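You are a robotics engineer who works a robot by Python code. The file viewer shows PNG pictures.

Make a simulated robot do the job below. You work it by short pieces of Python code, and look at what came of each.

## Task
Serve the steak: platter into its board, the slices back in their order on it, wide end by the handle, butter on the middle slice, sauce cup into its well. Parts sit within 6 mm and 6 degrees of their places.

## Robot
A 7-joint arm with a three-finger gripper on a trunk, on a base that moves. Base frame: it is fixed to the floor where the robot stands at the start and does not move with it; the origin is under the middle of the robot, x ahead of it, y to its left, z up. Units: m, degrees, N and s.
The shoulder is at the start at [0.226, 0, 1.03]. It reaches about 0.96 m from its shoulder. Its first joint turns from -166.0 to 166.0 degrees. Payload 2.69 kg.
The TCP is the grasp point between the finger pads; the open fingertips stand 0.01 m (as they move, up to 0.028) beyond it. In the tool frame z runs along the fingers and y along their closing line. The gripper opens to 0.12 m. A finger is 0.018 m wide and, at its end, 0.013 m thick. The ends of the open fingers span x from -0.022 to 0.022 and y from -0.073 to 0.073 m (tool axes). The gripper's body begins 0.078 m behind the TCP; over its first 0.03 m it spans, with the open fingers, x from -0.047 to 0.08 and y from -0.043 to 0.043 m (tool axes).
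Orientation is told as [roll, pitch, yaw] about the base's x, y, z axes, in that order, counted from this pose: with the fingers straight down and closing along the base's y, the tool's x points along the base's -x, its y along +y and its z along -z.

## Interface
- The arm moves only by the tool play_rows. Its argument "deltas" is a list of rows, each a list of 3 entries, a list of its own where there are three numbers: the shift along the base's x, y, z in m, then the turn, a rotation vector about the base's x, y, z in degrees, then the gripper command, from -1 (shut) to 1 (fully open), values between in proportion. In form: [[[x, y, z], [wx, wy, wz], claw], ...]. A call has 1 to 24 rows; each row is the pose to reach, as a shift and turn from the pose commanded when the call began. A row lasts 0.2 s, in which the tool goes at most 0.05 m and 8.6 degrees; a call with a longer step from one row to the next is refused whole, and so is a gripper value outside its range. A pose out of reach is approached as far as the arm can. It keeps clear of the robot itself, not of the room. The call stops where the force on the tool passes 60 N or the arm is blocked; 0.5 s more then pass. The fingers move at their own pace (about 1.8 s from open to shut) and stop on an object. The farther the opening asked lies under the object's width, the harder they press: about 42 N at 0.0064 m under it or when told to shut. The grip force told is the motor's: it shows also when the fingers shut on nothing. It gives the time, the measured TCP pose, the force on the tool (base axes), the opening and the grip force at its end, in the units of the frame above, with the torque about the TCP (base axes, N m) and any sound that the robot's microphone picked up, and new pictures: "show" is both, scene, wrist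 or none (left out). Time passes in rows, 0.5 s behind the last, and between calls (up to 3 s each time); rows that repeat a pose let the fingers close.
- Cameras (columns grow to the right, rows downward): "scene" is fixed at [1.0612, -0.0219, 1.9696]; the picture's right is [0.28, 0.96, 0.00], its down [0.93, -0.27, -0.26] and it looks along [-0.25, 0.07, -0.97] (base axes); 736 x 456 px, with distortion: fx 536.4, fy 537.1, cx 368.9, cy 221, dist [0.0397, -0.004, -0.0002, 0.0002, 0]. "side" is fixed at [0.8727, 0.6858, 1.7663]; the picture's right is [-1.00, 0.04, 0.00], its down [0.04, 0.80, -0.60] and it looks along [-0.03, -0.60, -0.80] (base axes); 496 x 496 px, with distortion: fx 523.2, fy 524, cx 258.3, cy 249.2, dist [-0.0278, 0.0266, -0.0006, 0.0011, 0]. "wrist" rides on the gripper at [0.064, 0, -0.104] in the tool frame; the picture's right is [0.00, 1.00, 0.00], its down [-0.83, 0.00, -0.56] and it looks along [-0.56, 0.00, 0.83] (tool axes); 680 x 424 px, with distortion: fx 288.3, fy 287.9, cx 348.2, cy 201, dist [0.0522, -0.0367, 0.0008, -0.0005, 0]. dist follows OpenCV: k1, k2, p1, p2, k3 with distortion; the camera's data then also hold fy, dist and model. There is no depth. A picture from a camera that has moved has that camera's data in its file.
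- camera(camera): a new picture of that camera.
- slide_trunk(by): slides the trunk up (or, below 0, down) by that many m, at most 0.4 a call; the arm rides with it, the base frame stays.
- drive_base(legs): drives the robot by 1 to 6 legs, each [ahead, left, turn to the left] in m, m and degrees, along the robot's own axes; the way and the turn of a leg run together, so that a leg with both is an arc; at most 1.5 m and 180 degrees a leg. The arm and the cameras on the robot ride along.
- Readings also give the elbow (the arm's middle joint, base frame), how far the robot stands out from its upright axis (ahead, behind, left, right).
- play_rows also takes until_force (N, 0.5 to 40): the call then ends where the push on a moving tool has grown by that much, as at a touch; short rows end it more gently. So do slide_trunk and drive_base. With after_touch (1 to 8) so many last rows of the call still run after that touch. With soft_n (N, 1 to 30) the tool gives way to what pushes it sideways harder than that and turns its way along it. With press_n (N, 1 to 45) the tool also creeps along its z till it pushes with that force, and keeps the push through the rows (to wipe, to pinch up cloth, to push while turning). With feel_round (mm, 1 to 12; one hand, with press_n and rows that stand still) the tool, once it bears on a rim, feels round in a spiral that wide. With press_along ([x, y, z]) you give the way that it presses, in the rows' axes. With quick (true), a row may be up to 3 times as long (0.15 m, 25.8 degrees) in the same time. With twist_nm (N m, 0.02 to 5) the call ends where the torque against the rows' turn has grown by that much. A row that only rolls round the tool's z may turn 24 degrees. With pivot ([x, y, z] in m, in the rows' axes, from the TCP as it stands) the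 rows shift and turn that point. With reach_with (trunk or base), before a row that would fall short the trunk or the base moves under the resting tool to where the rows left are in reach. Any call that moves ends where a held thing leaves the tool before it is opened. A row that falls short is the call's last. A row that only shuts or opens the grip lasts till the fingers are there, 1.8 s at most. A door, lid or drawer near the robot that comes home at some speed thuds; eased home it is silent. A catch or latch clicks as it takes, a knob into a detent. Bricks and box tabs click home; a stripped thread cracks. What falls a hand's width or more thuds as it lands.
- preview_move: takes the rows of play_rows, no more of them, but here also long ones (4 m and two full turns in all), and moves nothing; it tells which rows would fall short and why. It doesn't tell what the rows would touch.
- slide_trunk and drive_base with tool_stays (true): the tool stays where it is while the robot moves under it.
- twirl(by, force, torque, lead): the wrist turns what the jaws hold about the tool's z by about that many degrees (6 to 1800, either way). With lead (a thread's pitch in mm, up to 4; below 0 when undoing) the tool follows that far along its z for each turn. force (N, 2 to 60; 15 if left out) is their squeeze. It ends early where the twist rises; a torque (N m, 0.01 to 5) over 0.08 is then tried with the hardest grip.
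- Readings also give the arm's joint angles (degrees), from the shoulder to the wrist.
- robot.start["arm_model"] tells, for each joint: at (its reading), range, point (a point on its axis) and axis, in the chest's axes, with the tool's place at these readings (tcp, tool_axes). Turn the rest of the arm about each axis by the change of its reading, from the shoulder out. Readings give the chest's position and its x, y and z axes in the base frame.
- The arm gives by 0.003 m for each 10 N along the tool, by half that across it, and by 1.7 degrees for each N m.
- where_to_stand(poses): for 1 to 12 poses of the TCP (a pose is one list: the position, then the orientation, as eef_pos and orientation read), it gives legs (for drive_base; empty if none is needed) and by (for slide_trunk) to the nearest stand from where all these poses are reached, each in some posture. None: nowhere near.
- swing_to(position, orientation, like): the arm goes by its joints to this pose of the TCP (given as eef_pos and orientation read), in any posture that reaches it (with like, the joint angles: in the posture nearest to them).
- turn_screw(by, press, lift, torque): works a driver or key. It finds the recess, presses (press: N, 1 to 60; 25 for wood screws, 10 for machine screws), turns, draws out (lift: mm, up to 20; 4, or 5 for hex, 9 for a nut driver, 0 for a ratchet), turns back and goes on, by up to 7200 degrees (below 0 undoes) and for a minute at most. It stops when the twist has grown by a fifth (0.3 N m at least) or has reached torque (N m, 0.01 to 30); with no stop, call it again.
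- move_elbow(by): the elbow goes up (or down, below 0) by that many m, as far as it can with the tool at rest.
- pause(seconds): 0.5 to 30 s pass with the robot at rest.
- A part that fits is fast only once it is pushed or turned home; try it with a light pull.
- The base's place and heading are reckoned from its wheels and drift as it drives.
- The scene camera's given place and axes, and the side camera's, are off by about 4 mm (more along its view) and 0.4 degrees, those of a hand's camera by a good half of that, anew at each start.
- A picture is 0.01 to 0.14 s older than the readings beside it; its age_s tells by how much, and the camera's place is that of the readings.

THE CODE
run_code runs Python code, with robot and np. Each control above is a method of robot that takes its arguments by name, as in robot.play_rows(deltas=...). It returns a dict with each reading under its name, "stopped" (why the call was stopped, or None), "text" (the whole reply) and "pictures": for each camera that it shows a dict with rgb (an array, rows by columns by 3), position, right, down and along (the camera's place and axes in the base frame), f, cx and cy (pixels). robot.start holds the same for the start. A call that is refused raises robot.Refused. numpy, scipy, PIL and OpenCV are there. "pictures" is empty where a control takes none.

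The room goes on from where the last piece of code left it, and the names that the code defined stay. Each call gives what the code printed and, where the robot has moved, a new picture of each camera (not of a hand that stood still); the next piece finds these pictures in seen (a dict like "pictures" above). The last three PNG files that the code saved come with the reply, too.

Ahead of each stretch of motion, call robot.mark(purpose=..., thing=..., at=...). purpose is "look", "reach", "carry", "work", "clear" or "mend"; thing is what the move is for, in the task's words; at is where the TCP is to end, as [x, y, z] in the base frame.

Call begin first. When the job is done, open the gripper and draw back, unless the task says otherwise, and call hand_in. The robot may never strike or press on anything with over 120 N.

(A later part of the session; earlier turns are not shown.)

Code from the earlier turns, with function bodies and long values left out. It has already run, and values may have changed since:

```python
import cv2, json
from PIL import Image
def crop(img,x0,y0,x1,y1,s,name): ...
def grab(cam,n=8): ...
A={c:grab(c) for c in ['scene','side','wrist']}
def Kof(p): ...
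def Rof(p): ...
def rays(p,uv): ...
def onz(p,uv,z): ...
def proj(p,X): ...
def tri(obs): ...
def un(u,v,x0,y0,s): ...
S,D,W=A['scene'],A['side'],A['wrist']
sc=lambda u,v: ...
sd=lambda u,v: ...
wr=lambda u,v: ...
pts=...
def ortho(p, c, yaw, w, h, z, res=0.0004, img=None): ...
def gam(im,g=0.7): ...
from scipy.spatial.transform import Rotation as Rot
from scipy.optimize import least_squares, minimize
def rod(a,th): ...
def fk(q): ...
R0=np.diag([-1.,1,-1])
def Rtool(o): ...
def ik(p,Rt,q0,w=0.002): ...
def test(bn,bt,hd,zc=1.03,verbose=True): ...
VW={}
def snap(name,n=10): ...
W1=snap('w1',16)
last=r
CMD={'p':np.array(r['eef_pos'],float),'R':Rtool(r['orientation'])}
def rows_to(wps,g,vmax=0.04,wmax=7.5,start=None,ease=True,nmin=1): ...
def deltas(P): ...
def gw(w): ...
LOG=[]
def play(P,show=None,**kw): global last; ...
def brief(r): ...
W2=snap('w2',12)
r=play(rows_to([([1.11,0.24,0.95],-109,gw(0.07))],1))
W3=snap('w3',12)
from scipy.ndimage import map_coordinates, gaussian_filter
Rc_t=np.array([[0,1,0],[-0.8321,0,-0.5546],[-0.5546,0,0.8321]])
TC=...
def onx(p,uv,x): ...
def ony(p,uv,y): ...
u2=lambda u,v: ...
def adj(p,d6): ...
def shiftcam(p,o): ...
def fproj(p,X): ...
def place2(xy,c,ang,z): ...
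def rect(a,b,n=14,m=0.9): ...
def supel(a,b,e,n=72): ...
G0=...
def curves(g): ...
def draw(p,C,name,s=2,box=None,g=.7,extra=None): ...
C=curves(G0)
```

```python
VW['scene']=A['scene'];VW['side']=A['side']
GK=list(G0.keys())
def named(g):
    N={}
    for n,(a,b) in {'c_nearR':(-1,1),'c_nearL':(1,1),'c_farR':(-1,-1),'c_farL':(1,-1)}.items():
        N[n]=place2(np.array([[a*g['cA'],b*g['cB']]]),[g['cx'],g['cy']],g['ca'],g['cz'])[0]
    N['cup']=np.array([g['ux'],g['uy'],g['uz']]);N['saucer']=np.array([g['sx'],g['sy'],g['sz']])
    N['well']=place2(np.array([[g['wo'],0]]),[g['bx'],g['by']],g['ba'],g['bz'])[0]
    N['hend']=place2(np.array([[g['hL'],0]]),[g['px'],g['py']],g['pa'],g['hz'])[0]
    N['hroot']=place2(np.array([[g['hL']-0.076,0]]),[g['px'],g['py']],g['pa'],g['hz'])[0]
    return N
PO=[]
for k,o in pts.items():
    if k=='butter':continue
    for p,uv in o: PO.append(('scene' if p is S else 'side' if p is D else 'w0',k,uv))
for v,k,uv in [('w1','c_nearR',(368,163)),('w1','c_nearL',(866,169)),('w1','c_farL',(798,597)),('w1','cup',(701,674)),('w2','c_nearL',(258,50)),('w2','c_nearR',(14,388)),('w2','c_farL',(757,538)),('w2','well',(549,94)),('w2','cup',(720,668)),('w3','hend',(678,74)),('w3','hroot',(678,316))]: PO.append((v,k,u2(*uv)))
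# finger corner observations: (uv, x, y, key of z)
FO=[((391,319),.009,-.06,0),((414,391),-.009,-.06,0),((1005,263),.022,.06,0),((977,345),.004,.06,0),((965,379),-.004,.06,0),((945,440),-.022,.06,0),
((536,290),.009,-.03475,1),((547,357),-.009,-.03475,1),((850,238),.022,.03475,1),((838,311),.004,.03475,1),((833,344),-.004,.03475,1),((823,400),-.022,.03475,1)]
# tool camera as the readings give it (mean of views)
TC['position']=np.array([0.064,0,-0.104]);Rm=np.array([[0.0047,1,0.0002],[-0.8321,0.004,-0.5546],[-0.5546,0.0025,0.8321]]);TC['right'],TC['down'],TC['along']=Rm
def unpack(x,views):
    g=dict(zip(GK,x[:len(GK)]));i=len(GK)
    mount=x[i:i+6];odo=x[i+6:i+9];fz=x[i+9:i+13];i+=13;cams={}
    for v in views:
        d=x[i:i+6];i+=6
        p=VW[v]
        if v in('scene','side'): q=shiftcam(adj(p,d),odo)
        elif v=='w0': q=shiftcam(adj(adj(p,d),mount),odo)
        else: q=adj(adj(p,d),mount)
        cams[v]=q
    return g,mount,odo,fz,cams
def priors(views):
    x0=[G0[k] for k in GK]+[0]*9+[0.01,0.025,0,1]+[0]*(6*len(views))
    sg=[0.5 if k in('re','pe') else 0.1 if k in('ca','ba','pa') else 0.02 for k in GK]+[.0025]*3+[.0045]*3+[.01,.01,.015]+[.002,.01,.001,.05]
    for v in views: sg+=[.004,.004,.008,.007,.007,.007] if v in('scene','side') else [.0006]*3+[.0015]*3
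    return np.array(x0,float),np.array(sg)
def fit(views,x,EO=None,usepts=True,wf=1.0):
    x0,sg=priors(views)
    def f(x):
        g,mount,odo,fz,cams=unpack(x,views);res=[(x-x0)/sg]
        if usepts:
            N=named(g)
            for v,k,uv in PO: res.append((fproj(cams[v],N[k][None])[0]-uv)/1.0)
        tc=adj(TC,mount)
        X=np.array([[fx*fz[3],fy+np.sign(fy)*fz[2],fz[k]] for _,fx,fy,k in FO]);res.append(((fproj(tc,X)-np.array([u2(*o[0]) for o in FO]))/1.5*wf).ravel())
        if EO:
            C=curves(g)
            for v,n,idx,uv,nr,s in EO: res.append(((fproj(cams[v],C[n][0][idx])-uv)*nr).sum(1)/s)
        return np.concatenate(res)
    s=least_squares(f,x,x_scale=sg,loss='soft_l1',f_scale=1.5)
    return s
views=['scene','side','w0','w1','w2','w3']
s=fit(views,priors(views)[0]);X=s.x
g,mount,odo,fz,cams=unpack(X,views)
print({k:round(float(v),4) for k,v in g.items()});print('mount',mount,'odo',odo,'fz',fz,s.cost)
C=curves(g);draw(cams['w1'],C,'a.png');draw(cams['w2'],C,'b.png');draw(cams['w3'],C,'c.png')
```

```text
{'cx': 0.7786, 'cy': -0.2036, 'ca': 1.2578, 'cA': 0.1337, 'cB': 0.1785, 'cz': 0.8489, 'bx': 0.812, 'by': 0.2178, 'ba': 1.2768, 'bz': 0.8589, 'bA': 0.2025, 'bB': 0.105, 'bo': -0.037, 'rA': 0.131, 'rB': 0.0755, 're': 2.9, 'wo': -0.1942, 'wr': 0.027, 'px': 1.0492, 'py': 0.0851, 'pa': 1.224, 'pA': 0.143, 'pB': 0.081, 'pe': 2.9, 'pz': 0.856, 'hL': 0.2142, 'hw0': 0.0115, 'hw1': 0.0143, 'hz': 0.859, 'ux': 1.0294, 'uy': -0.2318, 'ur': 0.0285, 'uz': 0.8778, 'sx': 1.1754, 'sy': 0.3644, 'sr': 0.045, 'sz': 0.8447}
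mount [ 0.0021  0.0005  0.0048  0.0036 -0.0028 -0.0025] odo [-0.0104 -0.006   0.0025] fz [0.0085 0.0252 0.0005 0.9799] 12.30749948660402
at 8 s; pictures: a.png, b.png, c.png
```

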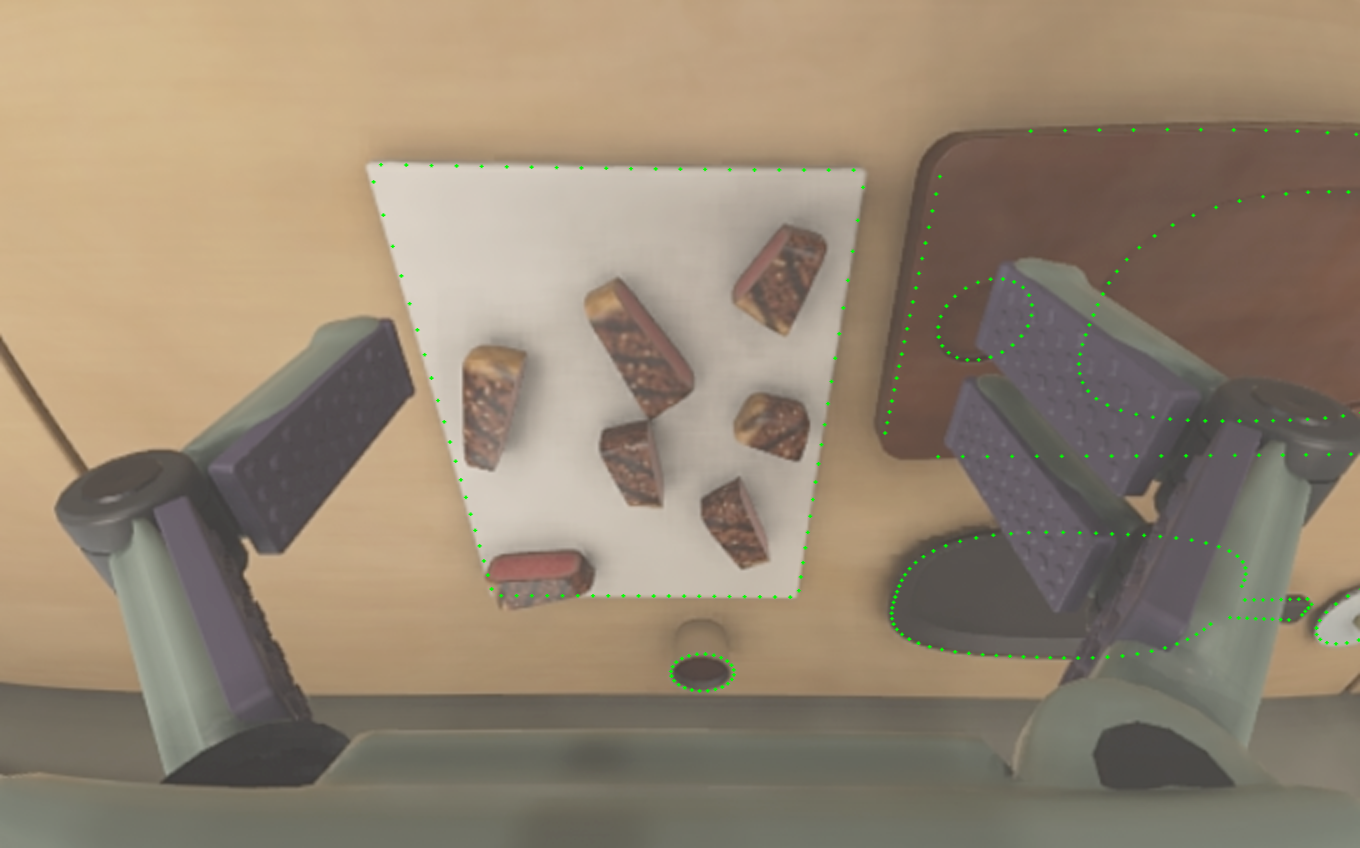

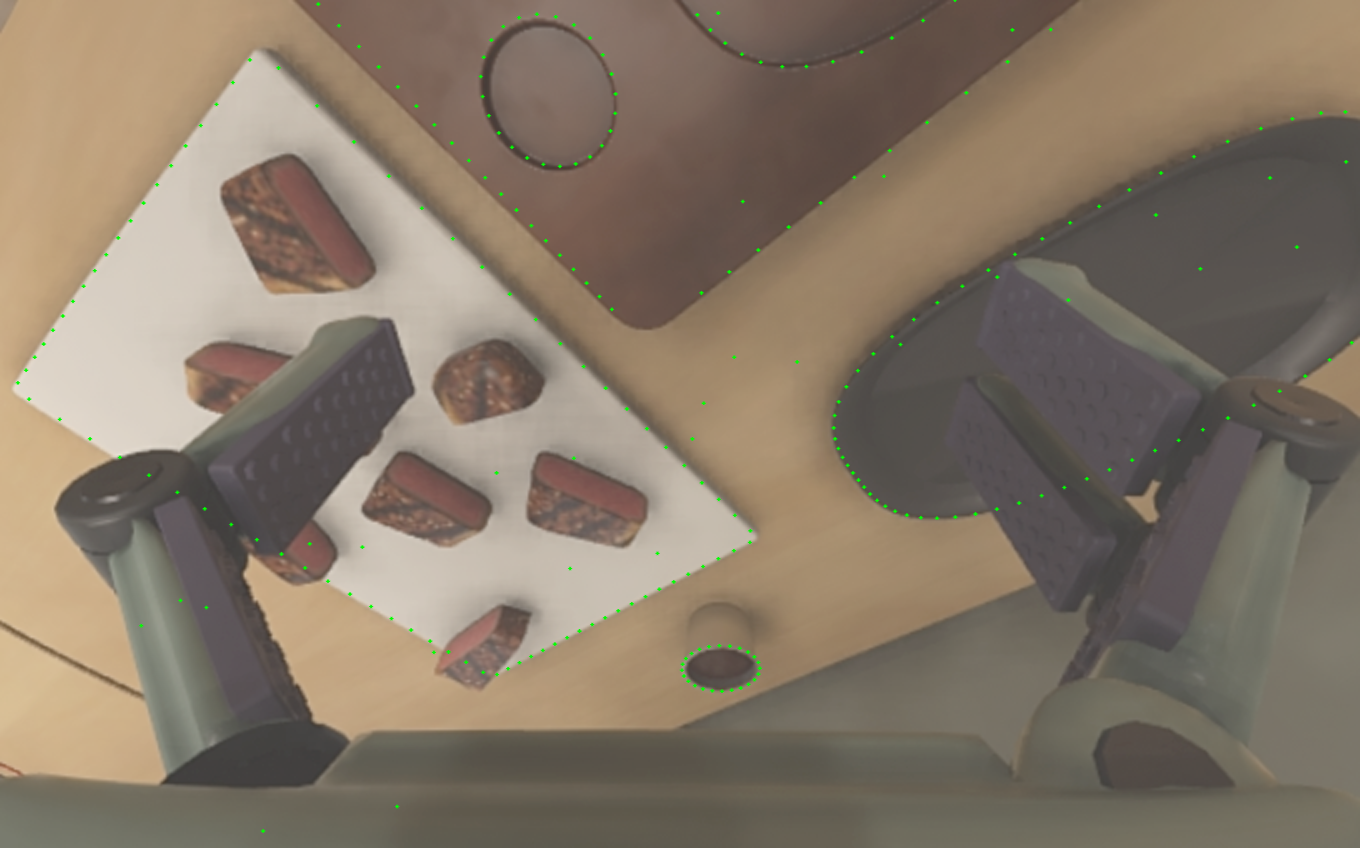

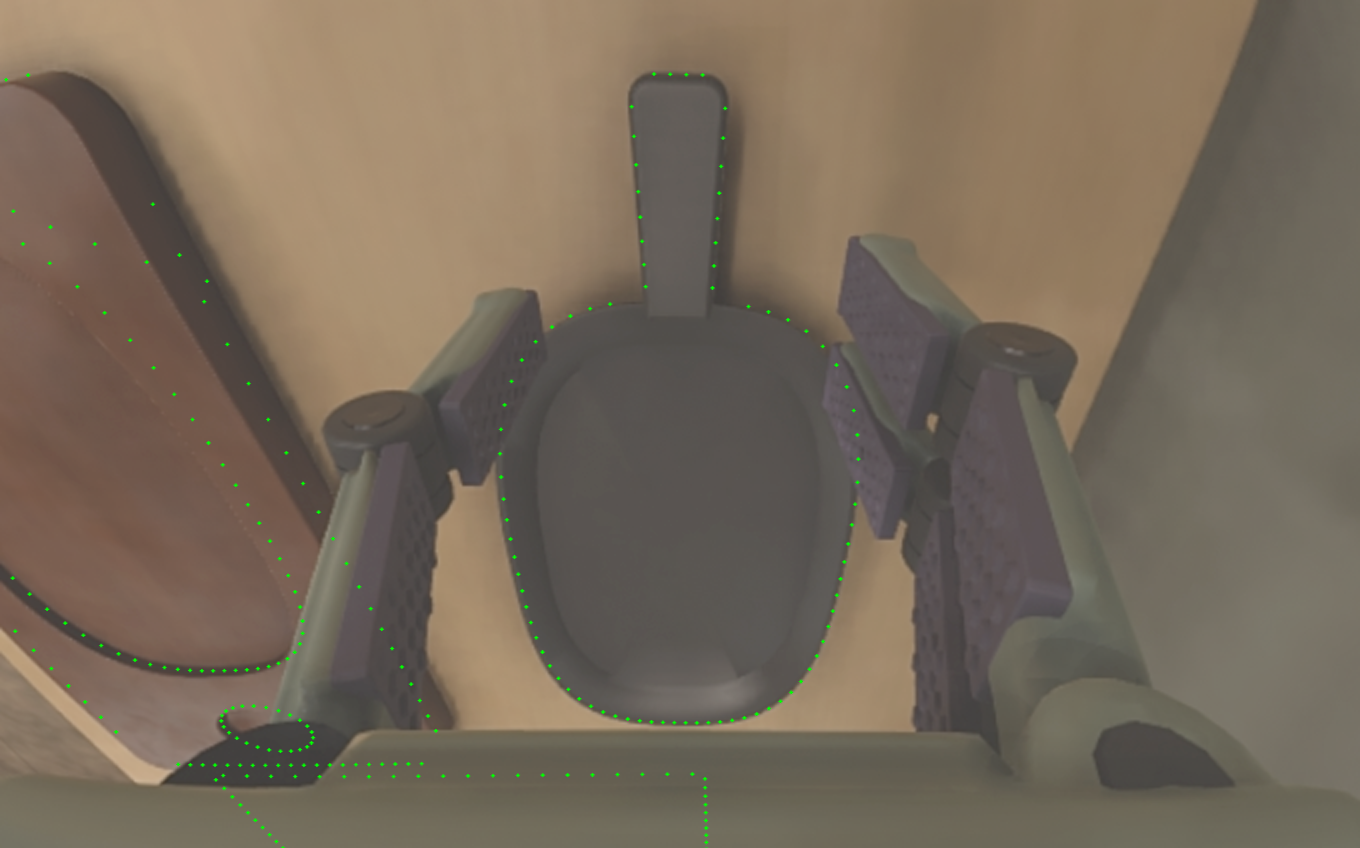

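```python
gprev=g.copy();Xprev=X.copy();nG=len(GK)
G0.update(tz=0.842,rz=0.853);GK=list(G0.keys());X=np.r_[Xprev[:nG],0.842,0.853,Xprev[nG:]]
_c0=curves
def curves(g):
    C=_c0(g)
    for n,src,z in [('boardbot','board',g['tz']),('recessbot','recess',g['rz']),('wellbot','well',g['rz'])]:
        P=C[src][0].copy();P[:,2]=z;C[n]=(P,C[src][1])
    return C
def polymask(polys,shape=(424,680),d=4):
    m=np.zeros(shape,np.uint8)
    for p in polys: cv2.fillPoly(m,[np.round(np.array(p)/2).astype(np.int32)],1)
    return cv2.dilate(m,np.ones((2*d+1,2*d+1),np.uint8))>0
body=[(0,772),(160,780),(240,722),(330,722),(360,730),(1010,730),(1040,690),(1100,675),(1200,700),(1280,780),(1360,790),(1360,848),(0,848)]
MOPEN=polymask([body,[(392,315),(416,392),(283,556),(250,556),(315,730),(160,785),(110,580),(54,510),(110,455),(185,448),(320,322)],[(1003,258),(1080,262),(1225,378),(1300,378),(1360,405),(1360,470),(1305,520),(1245,750),(1050,720),(1085,610),(1053,612),(943,441),(963,376),(995,372),(975,345)]])
M70=polymask([body,[(537,287),(549,358),(484,487),(455,490),(437,530),(420,735),(270,730),(335,480),(322,425),(360,390),(410,388),(478,292)],[(848,235),(915,235),(980,320),(1060,325),(1079,360),(1055,410),(1150,690),(1150,735),(912,735),(900,540),(874,540),(820,400),(831,342),(850,340),(836,311)]])
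MASK={'w0':MOPEN,'w1':MOPEN,'w2':MOPEN,'w3':M70}
def edges(v,cam,C,rng=3.0,only=None):
    img=gaussian_filter(VW[v]['f32'],(0.5,0.5,0));H,Wd=img.shape[:2];out=[]
    for n,(P,N) in C.items():
        if only and n not in only: continue
        d=P-cam['position'];ok=(d@cam['along'])>0.55*np.linalg.norm(d,axis=1)
        face=-(N*d).sum(1)/np.abs(d[:,2])  # >0: outward normal faces the camera
        uv=fproj(cam,P)
        T=np.c_[-N[:,1],N[:,0],0*N[:,0]];tg=fproj(cam,P+T*.001)-uv;nr=np.c_[tg[:,1],-tg[:,0]];nr/=np.linalg.norm(nr,axis=1,keepdims=True)
        o=fproj(cam,P+N*.001)-uv;nr*=np.sign((o*nr).sum(1))[:,None]
        dz=((fproj(cam,P-[0,0,.001])-uv)*nr).sum(1)*1000 # px per m downwards, along outward normal
        ok&=(uv[:,0]>4)&(uv[:,0]<Wd-5)&(uv[:,1]>4)&(uv[:,1]<H-5)
        sg=0.5
        if n=='cut': ok&=dz*0.004<0.3; pol=-1;ch=np.array([0,.3,.7])
        elif n=='board': ok&=(dz*0.017<0.3);pol=1;ch=np.array([.4,.5,.1])
        elif n=='boardbot': ok&=(dz*0.017>1.5);pol=1;ch=np.array([.4,.5,.1]);sg=0.8
        elif n in('recess','well'): ok&=(dz*0.006<-1.5);pol=1;ch=np.array([.6,.3,.1]);sg=0.8
        elif n in('recessbot','wellbot'): ok&=(dz*0.006<-1.5);pol=-1;ch=np.array([.6,.3,.1]);sg=0.8
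        elif n in('rim','handle'): ok&=dz*0.005<0.5;pol=1;ch=np.array([1,0,-.5])
        elif n=='cup': ok&=dz<0;pol=-1;ch=np.array([0,0,1.]);sg=1.0; ok&=(v=='scene')
        elif n=='saucer': ok&=dz*0.004<0.6;pol=-1;ch=np.array([-.5,0,1.])
        else: continue
        I=img@ch;idx=[];U=[];NR=[]
        ss=np.arange(-rng,rng+.01,0.25)
        for i in np.where(ok)[0]:
            if v in MASK and MASK[v][int(uv[i,1]),int(uv[i,0])]: continue
            tg_=np.array([-nr[i,1],nr[i,0]]);pr=0
            for a in(-1,0,1):
                q=uv[i]+a*tg_+ss[:,None]*nr[i]
                pr=pr+map_coordinates(I,[(q+.5*nr[i])[:,1],(q+.5*nr[i])[:,0]],order=1)-map_coordinates(I,[(q-.5*nr[i])[:,1],(q-.5*nr[i])[:,0]],order=1)
            pr=pr*pol/3;j=np.argmax(pr)
            if j in(0,len(ss)-1) or pr[j]<3: continue
            w=np.clip(pr-0.6*pr[j],0,None)*(np.abs(ss-ss[j])<1.6)
            idx.append(i);U.append(uv[i]+nr[i]*(w@ss/w.sum()));NR.append(nr[i])
        if idx: out.append((v,n,np.array(idx),np.array(U),np.array(NR),sg))
    return out
for rng in (5,3,2.5):
    g,mount,odo,fz,cams=unpack(X,views);C=curves(g)
    EO=sum([edges(v,cams[v],C,rng) for v in views],[])
    s=fit(views,X,EO);X=s.x
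g,mount,odo,fz,cams=unpack(X,views);C=curves(g)
cov=np.linalg.inv(s.jac.T@s.jac);sdv=np.sqrt(np.diag(cov))
print({k:(round(float(v),4),round(float(sdv[i]),4)) for i,(k,v) in enumerate(g.items())});print('mount',mount,'odo',odo,'fz',fz,s.cost)
print(X[len(GK)+13:].reshape(-1,6))
for v,n,idx,uv,nr,sg in EO:
    e=((fproj(cams[v],C[n][0][idx])-uv)*nr).sum(1);print(v,n,len(idx),round(e.mean(),2),round(e.std(),2),end=' | ')
ex=lambda v:np.concatenate([e[3] for e in EO if e[0]==v])
draw(cams['w3'],C,'c.png',extra=ex('w3'));draw(cams['scene'],C,'a.png',3,(160,160,620,420),extra=ex('scene'))
```

```text
{'cx': (0.7782, 0.0009), 'cy': (-0.2028, 0.0007), 'ca': (1.2575, 0.002), 'cA': (0.1339, 0.0003), 'cB': (0.1787, 0.0004), 'cz': (0.8494, 0.0019), 'bx': (0.8081, 0.0007), 'by': (0.2164, 0.0011), 'ba': (1.3007, 0.0021), 'bz': (0.8591, 0.0019), 'bA': (0.2029, 0.0005), 'bB': (0.1054, 0.0003), 'bo': (-0.0377, 0.0005), 'rA': (0.1317, 0.0006), 'rB': (0.0795, 0.0013), 're': (2.7044, 0.0905), 'wo': (-0.1922, 0.0008), 'wr': (0.0266, 0.0004), 'px': (1.05, 0.0007), 'py': (0.0847, 0.0008), 'pa': (1.2264, 0.002), 'pA': (0.1441, 0.0004), 'pB': (0.0833, 0.0003), 'pe': (2.7708, 0.0225), 'pz': (0.8552, 0.0019), 'hL': (0.2159, 0.0006), 'hw0': (0.0124, 0.0003), 'hw1': (0.015, 0.0002), 'hz': (0.8616, 0.002), 'ux': (1.0284, 0.0011), 'uy': (-0.23, 0.0012), 'ur': (0.029, 0.0007), 'uz': (0.8784, 0.0023), 'sx': (1.1745, 0.001), 'sy': (0.3652, 0.0014), 'sr': (0.045, 0.0002), 'sz': (0.8497, 0.0021), 'tz': (0.8387, 0.0019), 'rz': (0.8525, 0.0019)}
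mount [ 0.0015  0.0004  0.0042  0.0042  0.0016 -0.0031] odo [-0.0104 -0.0074  0.0049] fz [0.0089 0.026  0.0008 0.9877] 231.96142496713293
[[ 0.0046 -0.0086  0.0014 -0.0066  0.003   0.0008]
 [-0.0038  0.001  -0.0048 -0.0007  0.0024  0.002 ]
 [-0.0002 -0.0001  0.0001 -0.001  -0.0006 -0.0004]
 [-0.0004 -0.0006  0.0012 -0.0009  0.0008  0.0007]
 [ 0.0003 -0.0004 -0.0003  0.0003 -0.003   0.0014]
 [ 0.0002  0.0008 -0.001   0.0062  0.0028 -0.003 ]]
scene cut 80 -0.04 0.25 | scene board 60 -0.26 0.44 | scene rim 66 -0.22 0.67 | scene handle 13 -0.14 0.28 | scene cup 13 -0.0 0.09 | scene saucer 21 0.05 0.2 | side cut 59 -0.06 0.38 | side board 60 0.05 0.12 | side recess 10 0.14 0.21 | side well 5 -0.14 0.15 | side rim 44 0.15 0.22 | side handle 8 -0.18 0.08 | side saucer 17 -0.06 0.22 | side boardbot 20 0.16 0.08 | side recessbot 10 0.38 0.09 | side wellbot 4 0.2 0.02 | w0 cut 30 0.18 0.75 | w0 board 15 0.08 0.12 | w0 recess 11 0.15 0.22 | w0 well 5 -0.05 0.12 | w0 boardbot 17 0.31 0.17 | w0 recessbot 13 -0.1 0.08 | w0 wellbot 4 -0.41 0.27 | w1 cut 57 0.01 0.41 | w1 board 1 0.11 0.0 | w1 well 2 0.05 0.1 | w1 rim 17 0.15 0.19 | w1 handle 4 -0.0 0.17 | w1 saucer 4 0.03 0.15 | w1 boardbot 32 0.34 0.23 | w1 wellbot 1 -0.19 0.0 | w2 cut 51 -0.01 0.42 | w2 board 30 0.05 0.11 | w2 well 9 -0.97 0.28 | w2 rim 18 -0.07 0.25 | w2 wellbot 9 0.97 0.45 | w3 board 8 -0.02 0.46 | w3 recess 19 -0.08 0.25 | w3 well 1 -0.2 0.0 | w3 rim 35 -0.02 0.16 | w3 handle 10 0.13 0.19 | w3 boardbot 10 -0.83 0.62 | w3 recessbot 19 -0.18 0.22 | w3 wellbot 2 1.15 0.33 |
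at 8 s; pictures: c.png, a.png
```

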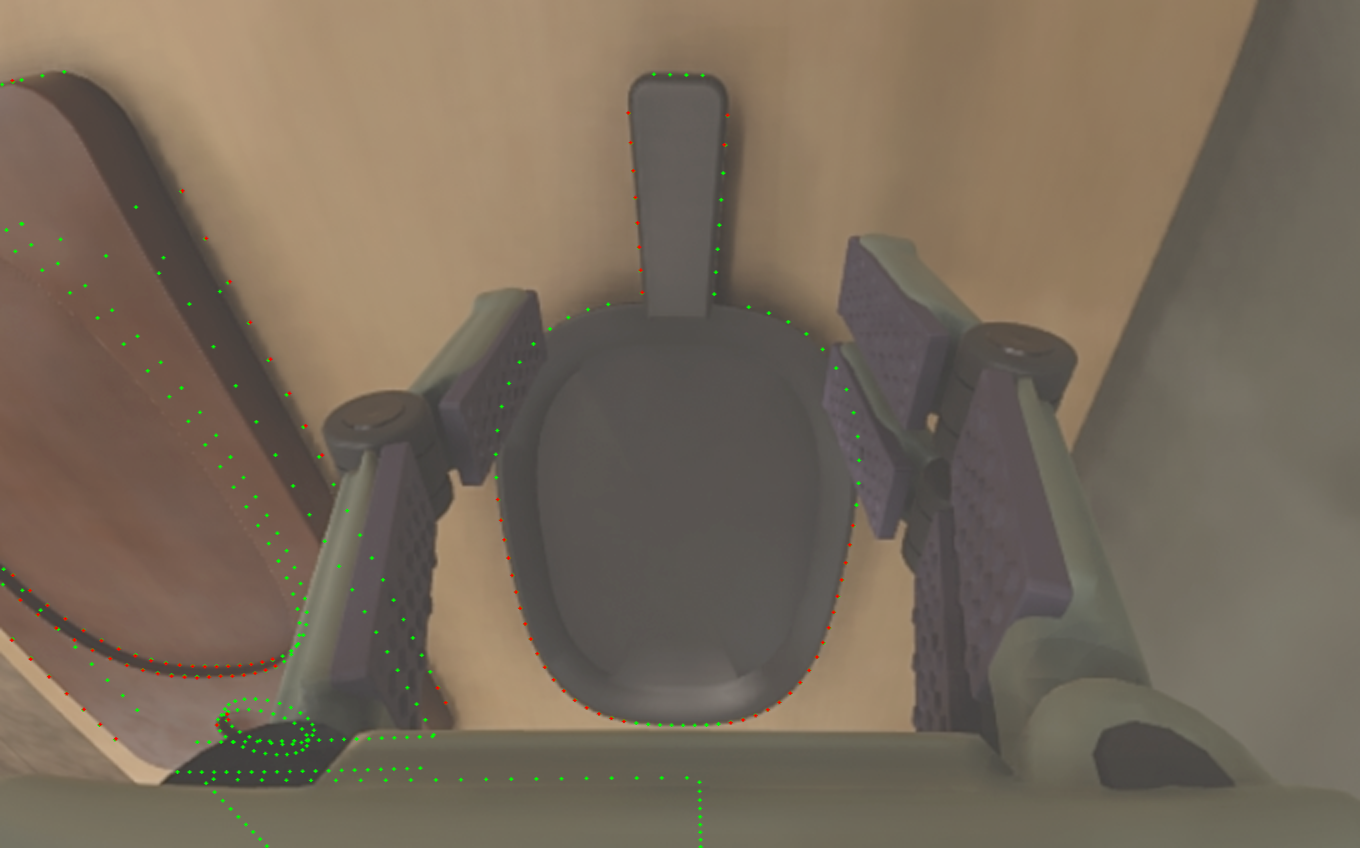

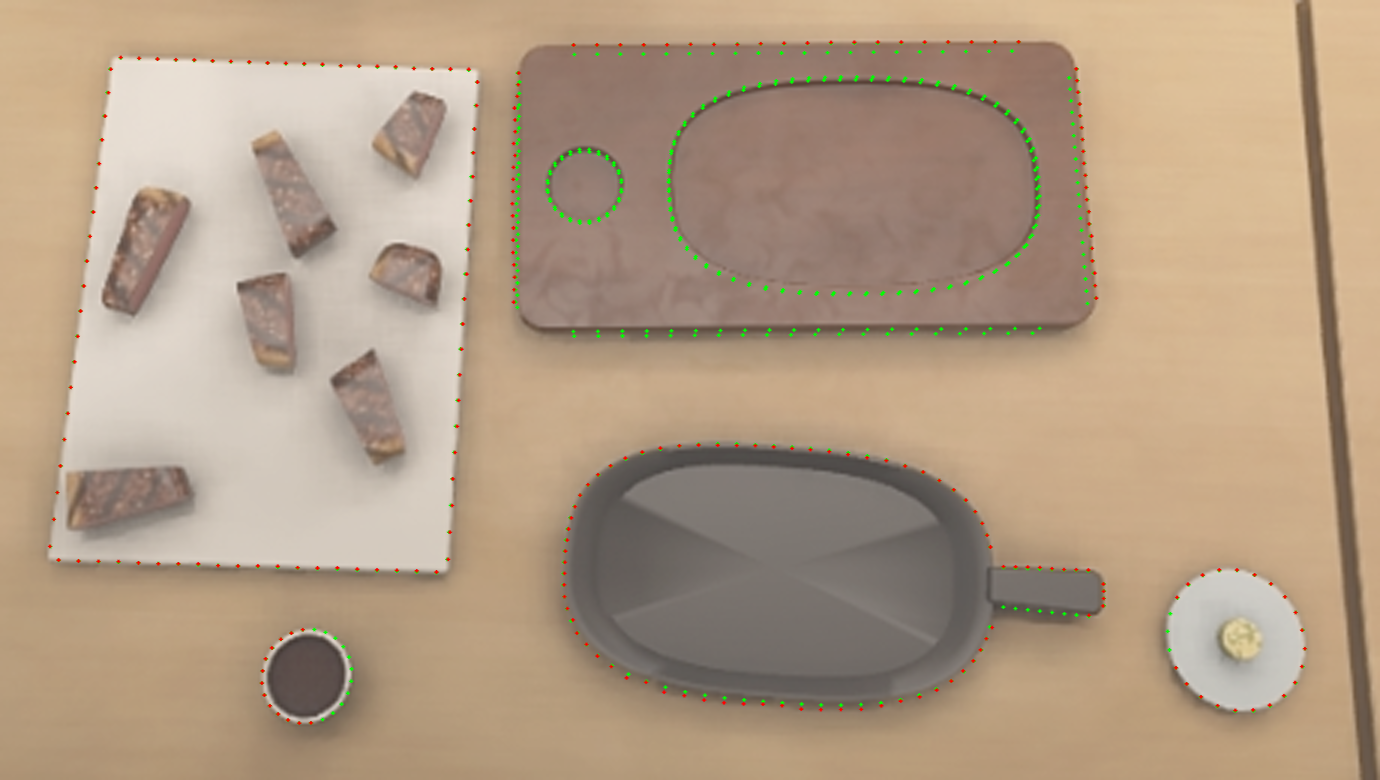

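```python
def wc(p): return adj(p,mount)
c3=wc(W3)
he=onz(c3,u2(678,74),0.8605);hr=onz(c3,u2(678,316),0.8605);print(he,hr,np.degrees(np.arctan2(*(he-hr)[1::-1])))
ua=np.array([np.cos(g['pa']),np.sin(g['pa'])]);hp=np.array([g['px'],g['py']])+0.169*ua;print(hp)
ya=np.degrees(g['pa'])-180
robot.mark(purpose='reach',thing='platter',at=[float(hp[0]),float(hp[1]),0.8775])
P=rows_to([([*hp,0.91],ya,gw(0.052)),([*hp,0.8775],ya,gw(0.045))],gw(0.07),vmax=0.02)
r=play(P);brief(r)
W4=snap('w4',6)
crop(gam(W4['rgb'],.6),0,0,680,424,2,'a.png')
```

```text
[1.1222 0.2871 0.8605] [1.0965 0.2162 0.8605] 70.07053260265936
[1.1071 0.2438]
t 10.1 pos [1.1082, 0.2435, 0.877] ori [-0.2, 0.0, -110.0] F [-1.1, -1.3, -0.4] T [-0.03, -0.02, -0.02] w 0.0442 gf 0.3 q [-61.7, 96.2, 85.4, 77.4, -95.1, -96.0, 76.0] elbow [0.7939, 0.4173, 1.0714] trunk [-0.607, 0.006] stop None
["joints allow a turn about the tool's z of: [90.0, -250.0]"]
at 10 s; pictures: scene, wrist, side, a.png
```

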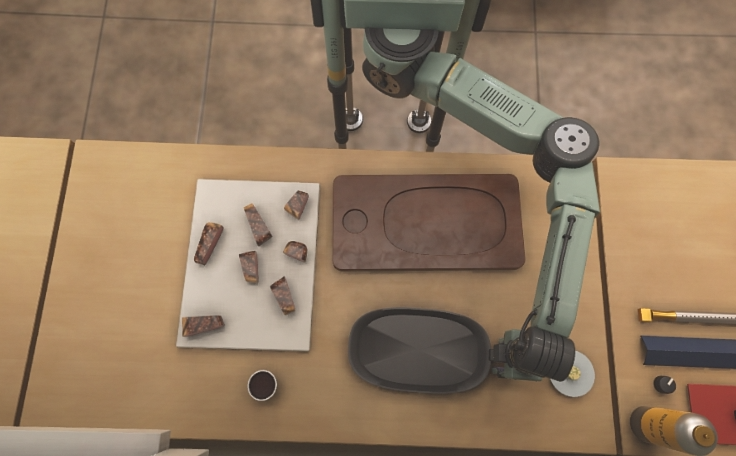

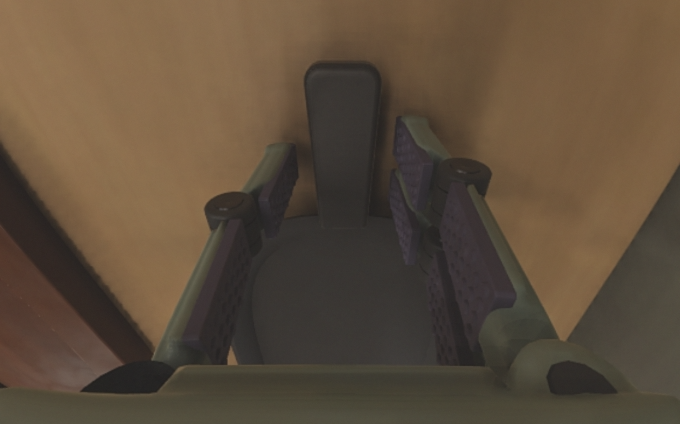

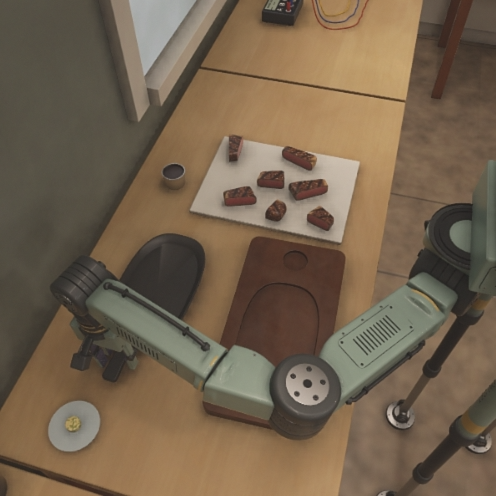

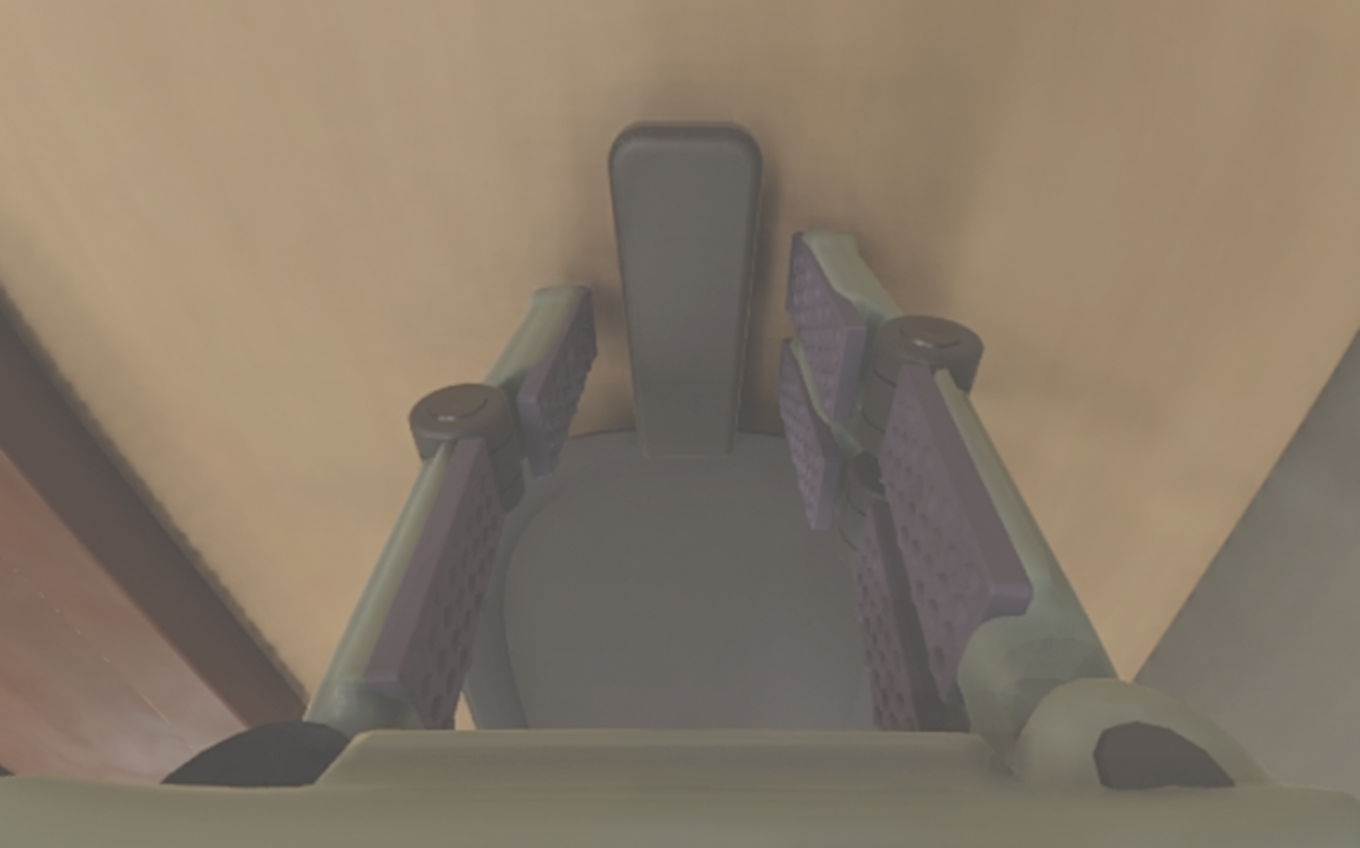

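```python
def here(gr,n=1): return np.array([np.r_[CMD['p'],Rot.from_matrix(CMD['R']@R0.T).as_euler('xyz',degrees=True)[:2],CMD['yaw'],gr]]*n)
r=play(here(-1));brief(r)
W5=snap('w5',6)
robot.mark(purpose='carry',thing='platter',at=[0.853,0.379,0.89])
P=rows_to([([*hp,0.8975],ya)],-1,vmax=0.006)
P=np.r_[P,P[-1:]]
r=play(P);brief(r)
W6=snap('w6',6)
Image.fromarray(np.vstack([gam(W5['rgb'],.6),gam(W6['rgb'],.6)])).resize((1020,1272)).save('a.png')
```

```text
t 11.1 pos [1.1081, 0.2435, 0.877] ori [-0.3, 0.0, -110.3] F [-0.2, 0.3, -0.6] T [-0.03, 0.03, -0.2] w 0.0277 gf 40.7 q [-61.7, 96.2, 85.4, 77.4, -95.1, -96.0, 76.3] elbow [0.7939, 0.4173, 1.0714] trunk [-0.607, 0.006] stop None
['mean force: [-0.04, -0.24, 0.2]', "joints allow a turn about the tool's z of: [90.0, -250.0]"]
t 12.5 pos [1.1089, 0.2445, 0.8949] ori [-0.1, 0.3, -110.5] F [-0.8, 0.9, -4.8] T [0.08, -0.1, -0.33] w 0.0273 gf 41.4 q [-61.6, 97.9, 85.0, 76.9, -96.3, -96.9, 76.8] elbow [0.7933, 0.4125, 1.0835] trunk [-0.607, 0.006] stop None
["joints allow a turn about the tool's z of: [90.0, -250.0]"]
at 12 s; pictures: scene, wrist, side, a.png
```

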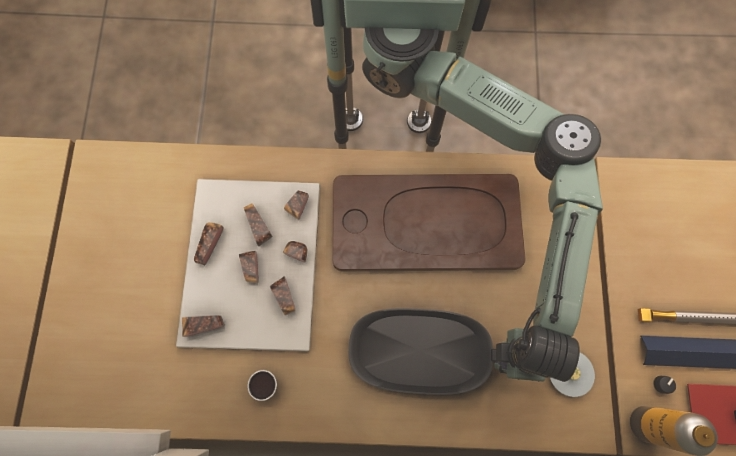

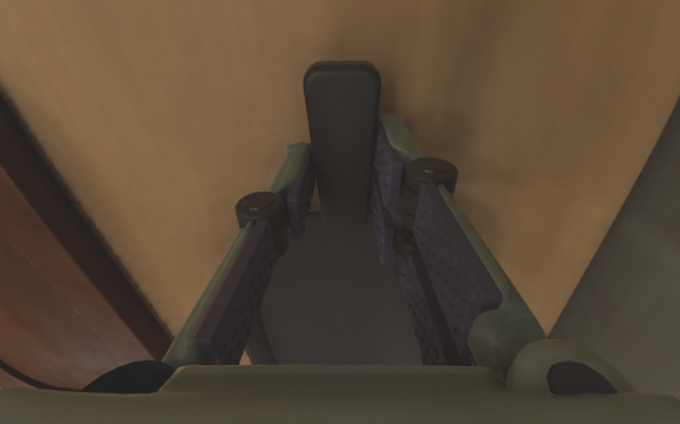

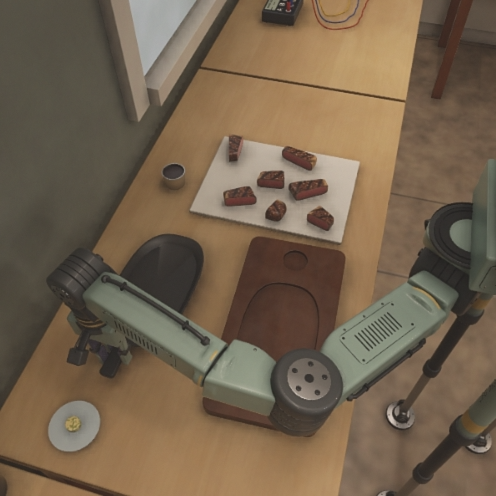

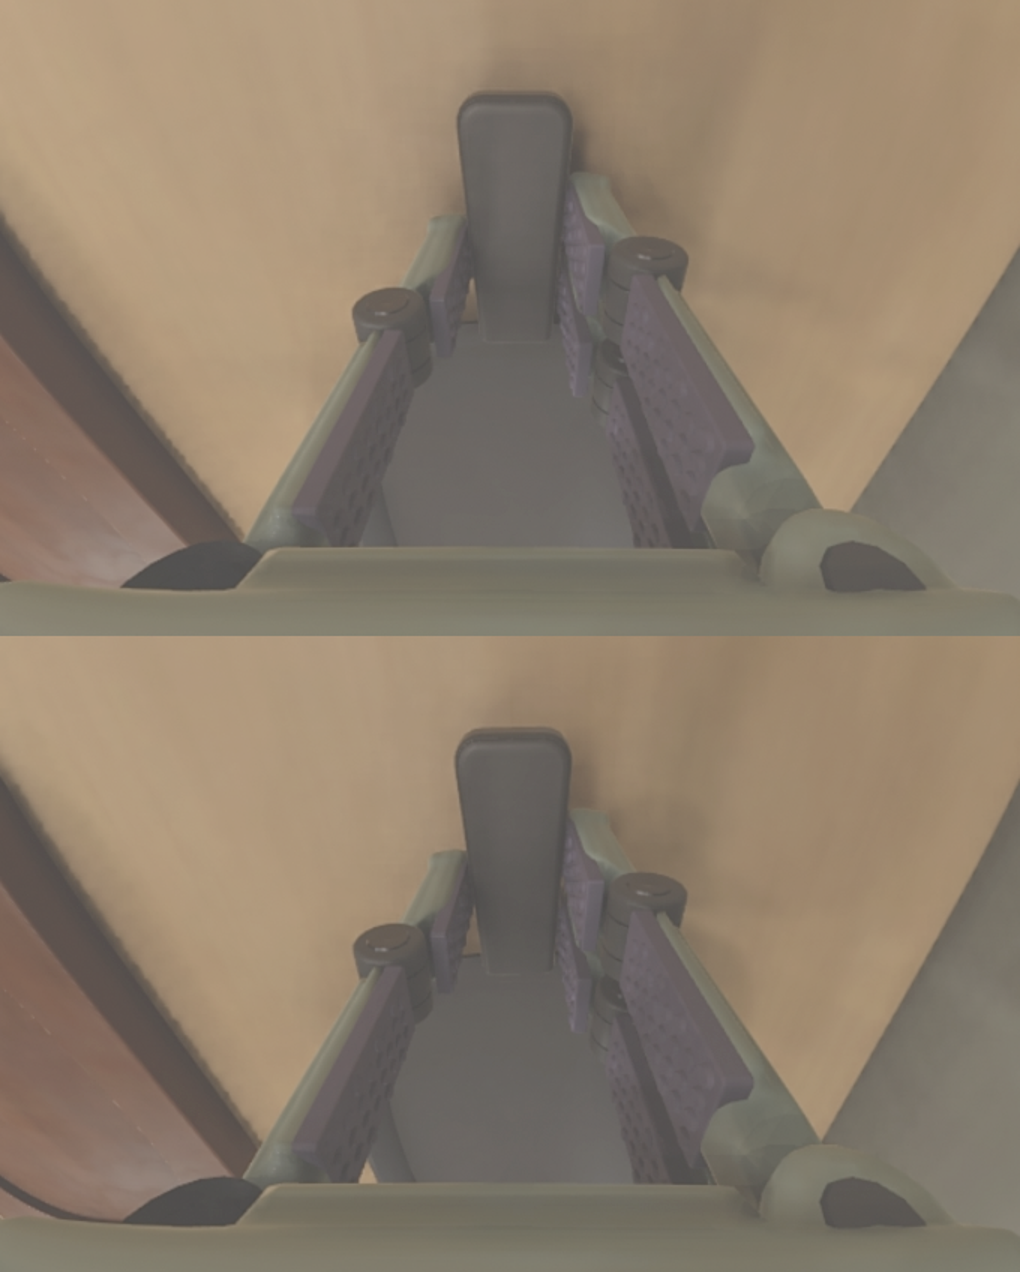

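```python
r=robot.pause(seconds=1.0);brief(r)
c3,c4=wc(W3),wc(W4)
def cz(p,box,s,lo,hi):
    x0,y0,x1,y1=box;im=np.clip((p['f32'][y0:y1,x0:x1]-lo)/(hi-lo),0,1)*255
    return cv2.resize(im.astype(np.uint8),None,fx=s,fy=s,interpolation=cv2.INTER_CUBIC)
a=cz(W3,(300,130,380,190),8,25,90);b=cz(W4,(295,190,391,262),8*80/96,20,80)
S1=grab('scene');D1=grab('side')
c=cz(A['scene'],(465,335,545,395),8,40,140);d=cz(A['side'],(85,325,165,385),8,30,110)
Image.fromarray(np.vstack([np.hstack([a,b]),np.hstack([c,d])])).save('a.png')
for nm,a_,b_ in [('root',(678,316),(686,455)),('rimL',(645,303),(633,431)),('rimR',(713,304),(740,433)),('end',(678,74),(686,124))]:
    X_,e=tri([(c3,u2(*a_)),(c4,u2(*b_))]);print(nm,X_,(X_[:2]-[g['px'],g['py']])@ua,e)
```

```text
t 13.5 pos [1.109, 0.2445, 0.8948] ori [-0.1, 0.3, -110.5] F [-1.2, 1.4, -4.2] T [0.09, -0.03, -0.33] w 0.0273 gf 42.0 q [-61.6, 97.9, 85.0, 76.9, -96.4, -96.8, 76.8] elbow [0.7933, 0.4125, 1.0835] trunk [-0.607, 0.006] stop None
['mean force: [-0.97, 0.54, -4.86]']
root [1.0978 0.218  0.8651] 0.1416345814619971 [array([ 0.6, -0. ]), array([-0.8,  0. ])]
rimL [1.0858 0.2234 0.8566] 0.14265053695640928 [array([-0.6, -0.1]), array([0.9, 0.1])]
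rimR [1.1109 0.216  0.8595] 0.14413766397609518 [array([ 1.4, -0.3]), array([-2. ,  0.4])]
end [1.1226 0.2866 0.8547] 0.21458334399469367 [array([ 1.1, -0.2]), array([-1.7,  0.3])]
at 13 s; pictures: scene, wrist, side, a.png
```

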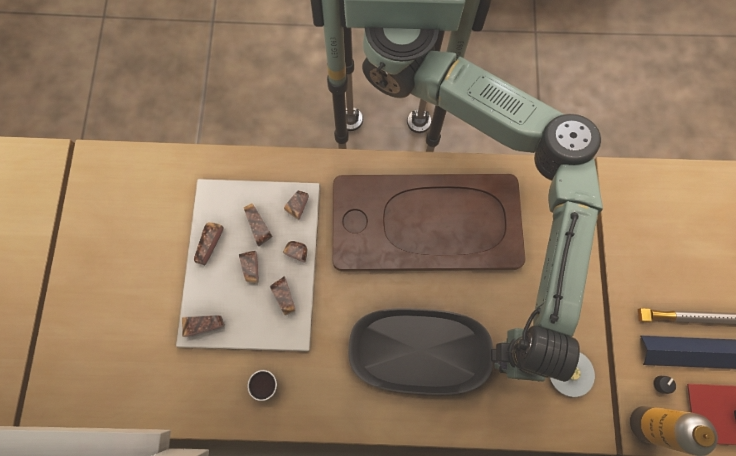

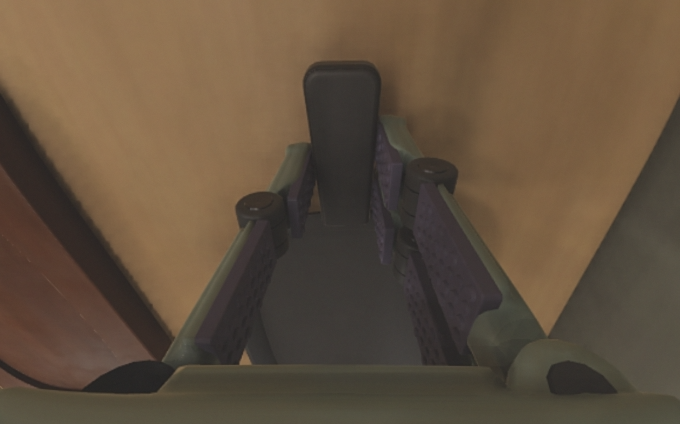

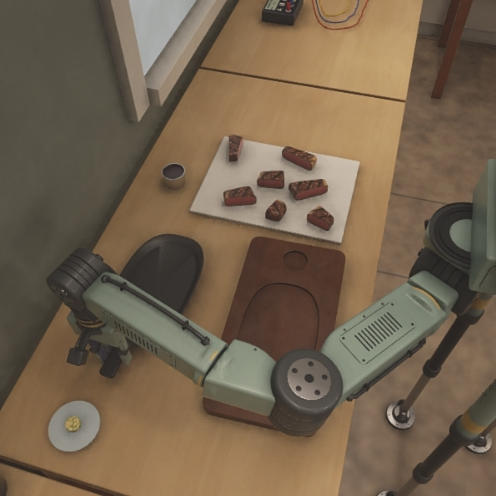

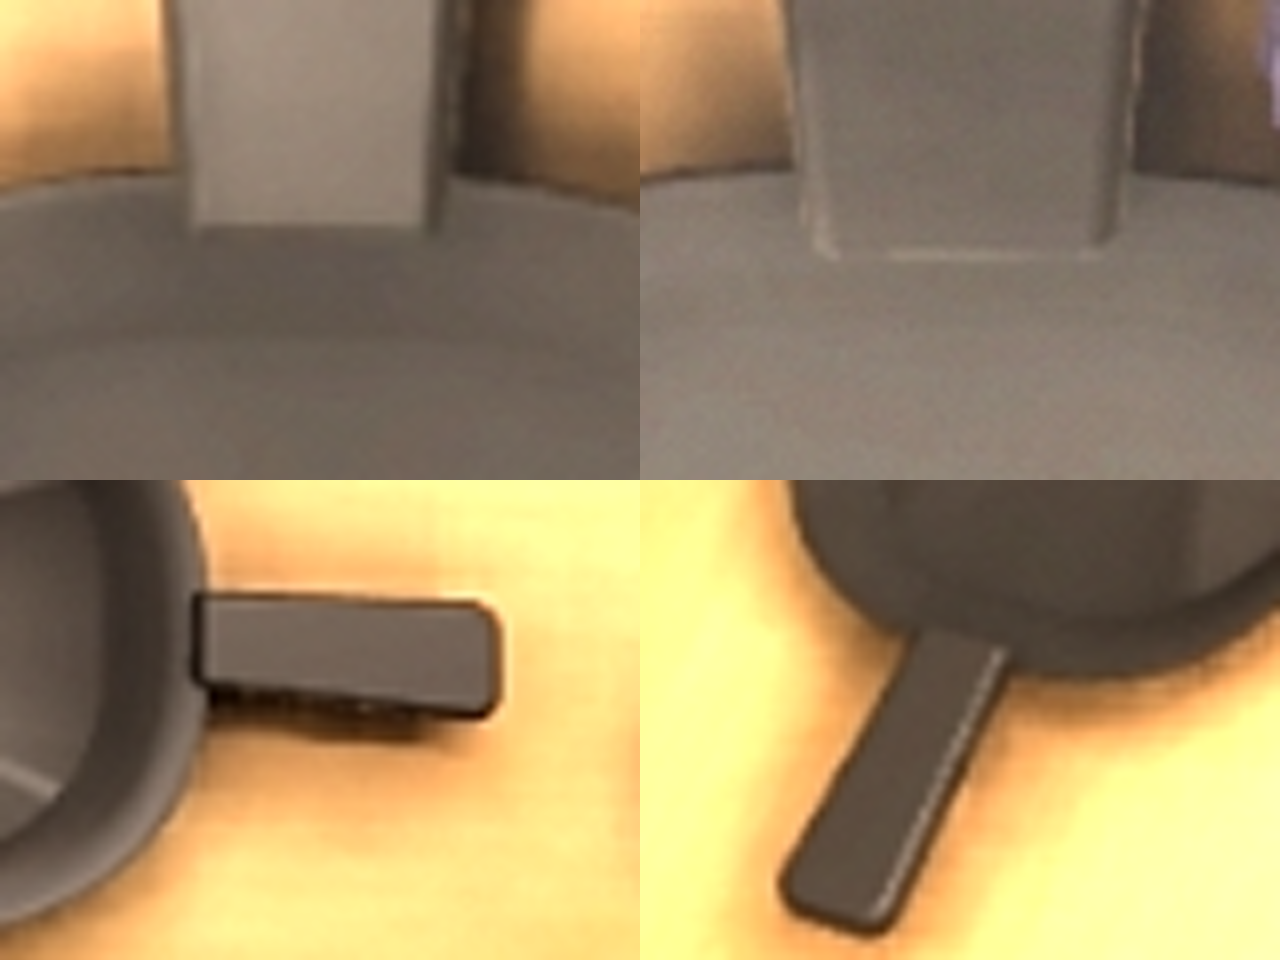

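```python
def tipz(w): return 0.028-(0.057-np.sqrt(0.057**2-(w/2-0.0184)**2))
pc0=np.array([g['px'],g['py']])
hq=pc0+0.1785*ua
robot.mark(purpose='mend',thing='platter',at=[float(hq[0]),float(hq[1]),0.893])
P1=rows_to([([*hp,0.8775],ya)],-1,vmax=0.006)
P2=np.array([[*hp,0.8775,0,0,ya,gw(0.04)],[*hp,0.879,0,0,ya,gw(0.06)],[*hp,0.886,0,0,ya,gw(0.09)]])
P3=rows_to([([*hp,0.896],ya+8,gw(0.09)),([*hq,0.896],ya+80,gw(0.09)),([*hq,0.893],ya+90,gw(0.09))],gw(0.09),start=(np.array([*hp,0.886]),Rtool([0,0,ya])),vmax=0.01,wmax=8)
P=np.r_[P1,P2,P3];print(len(P))
r=play(P);brief(r)
W7=snap('w7',12)
Image.fromarray(cz(W7,(150,50,560,330),3,15,130)).save('a.png')
```

```text
21
t 18.3 pos [1.1123, 0.2534, 0.8939] ori [0.0, 0.2, -19.7] F [0.2, 0.5, -0.4] T [0.01, -0.02, 0.0] w 0.0902 gf 0.0 q [-61.8, 100.5, 88.4, 75.3, -99.8, -94.4, -12.1] elbow [0.7891, 0.4117, 1.0955] trunk [-0.607, 0.006] stop None
["joints allow a turn about the tool's z of: [180.0, -160.0]"]
at 18 s; pictures: scene, wrist, side, a.png
```

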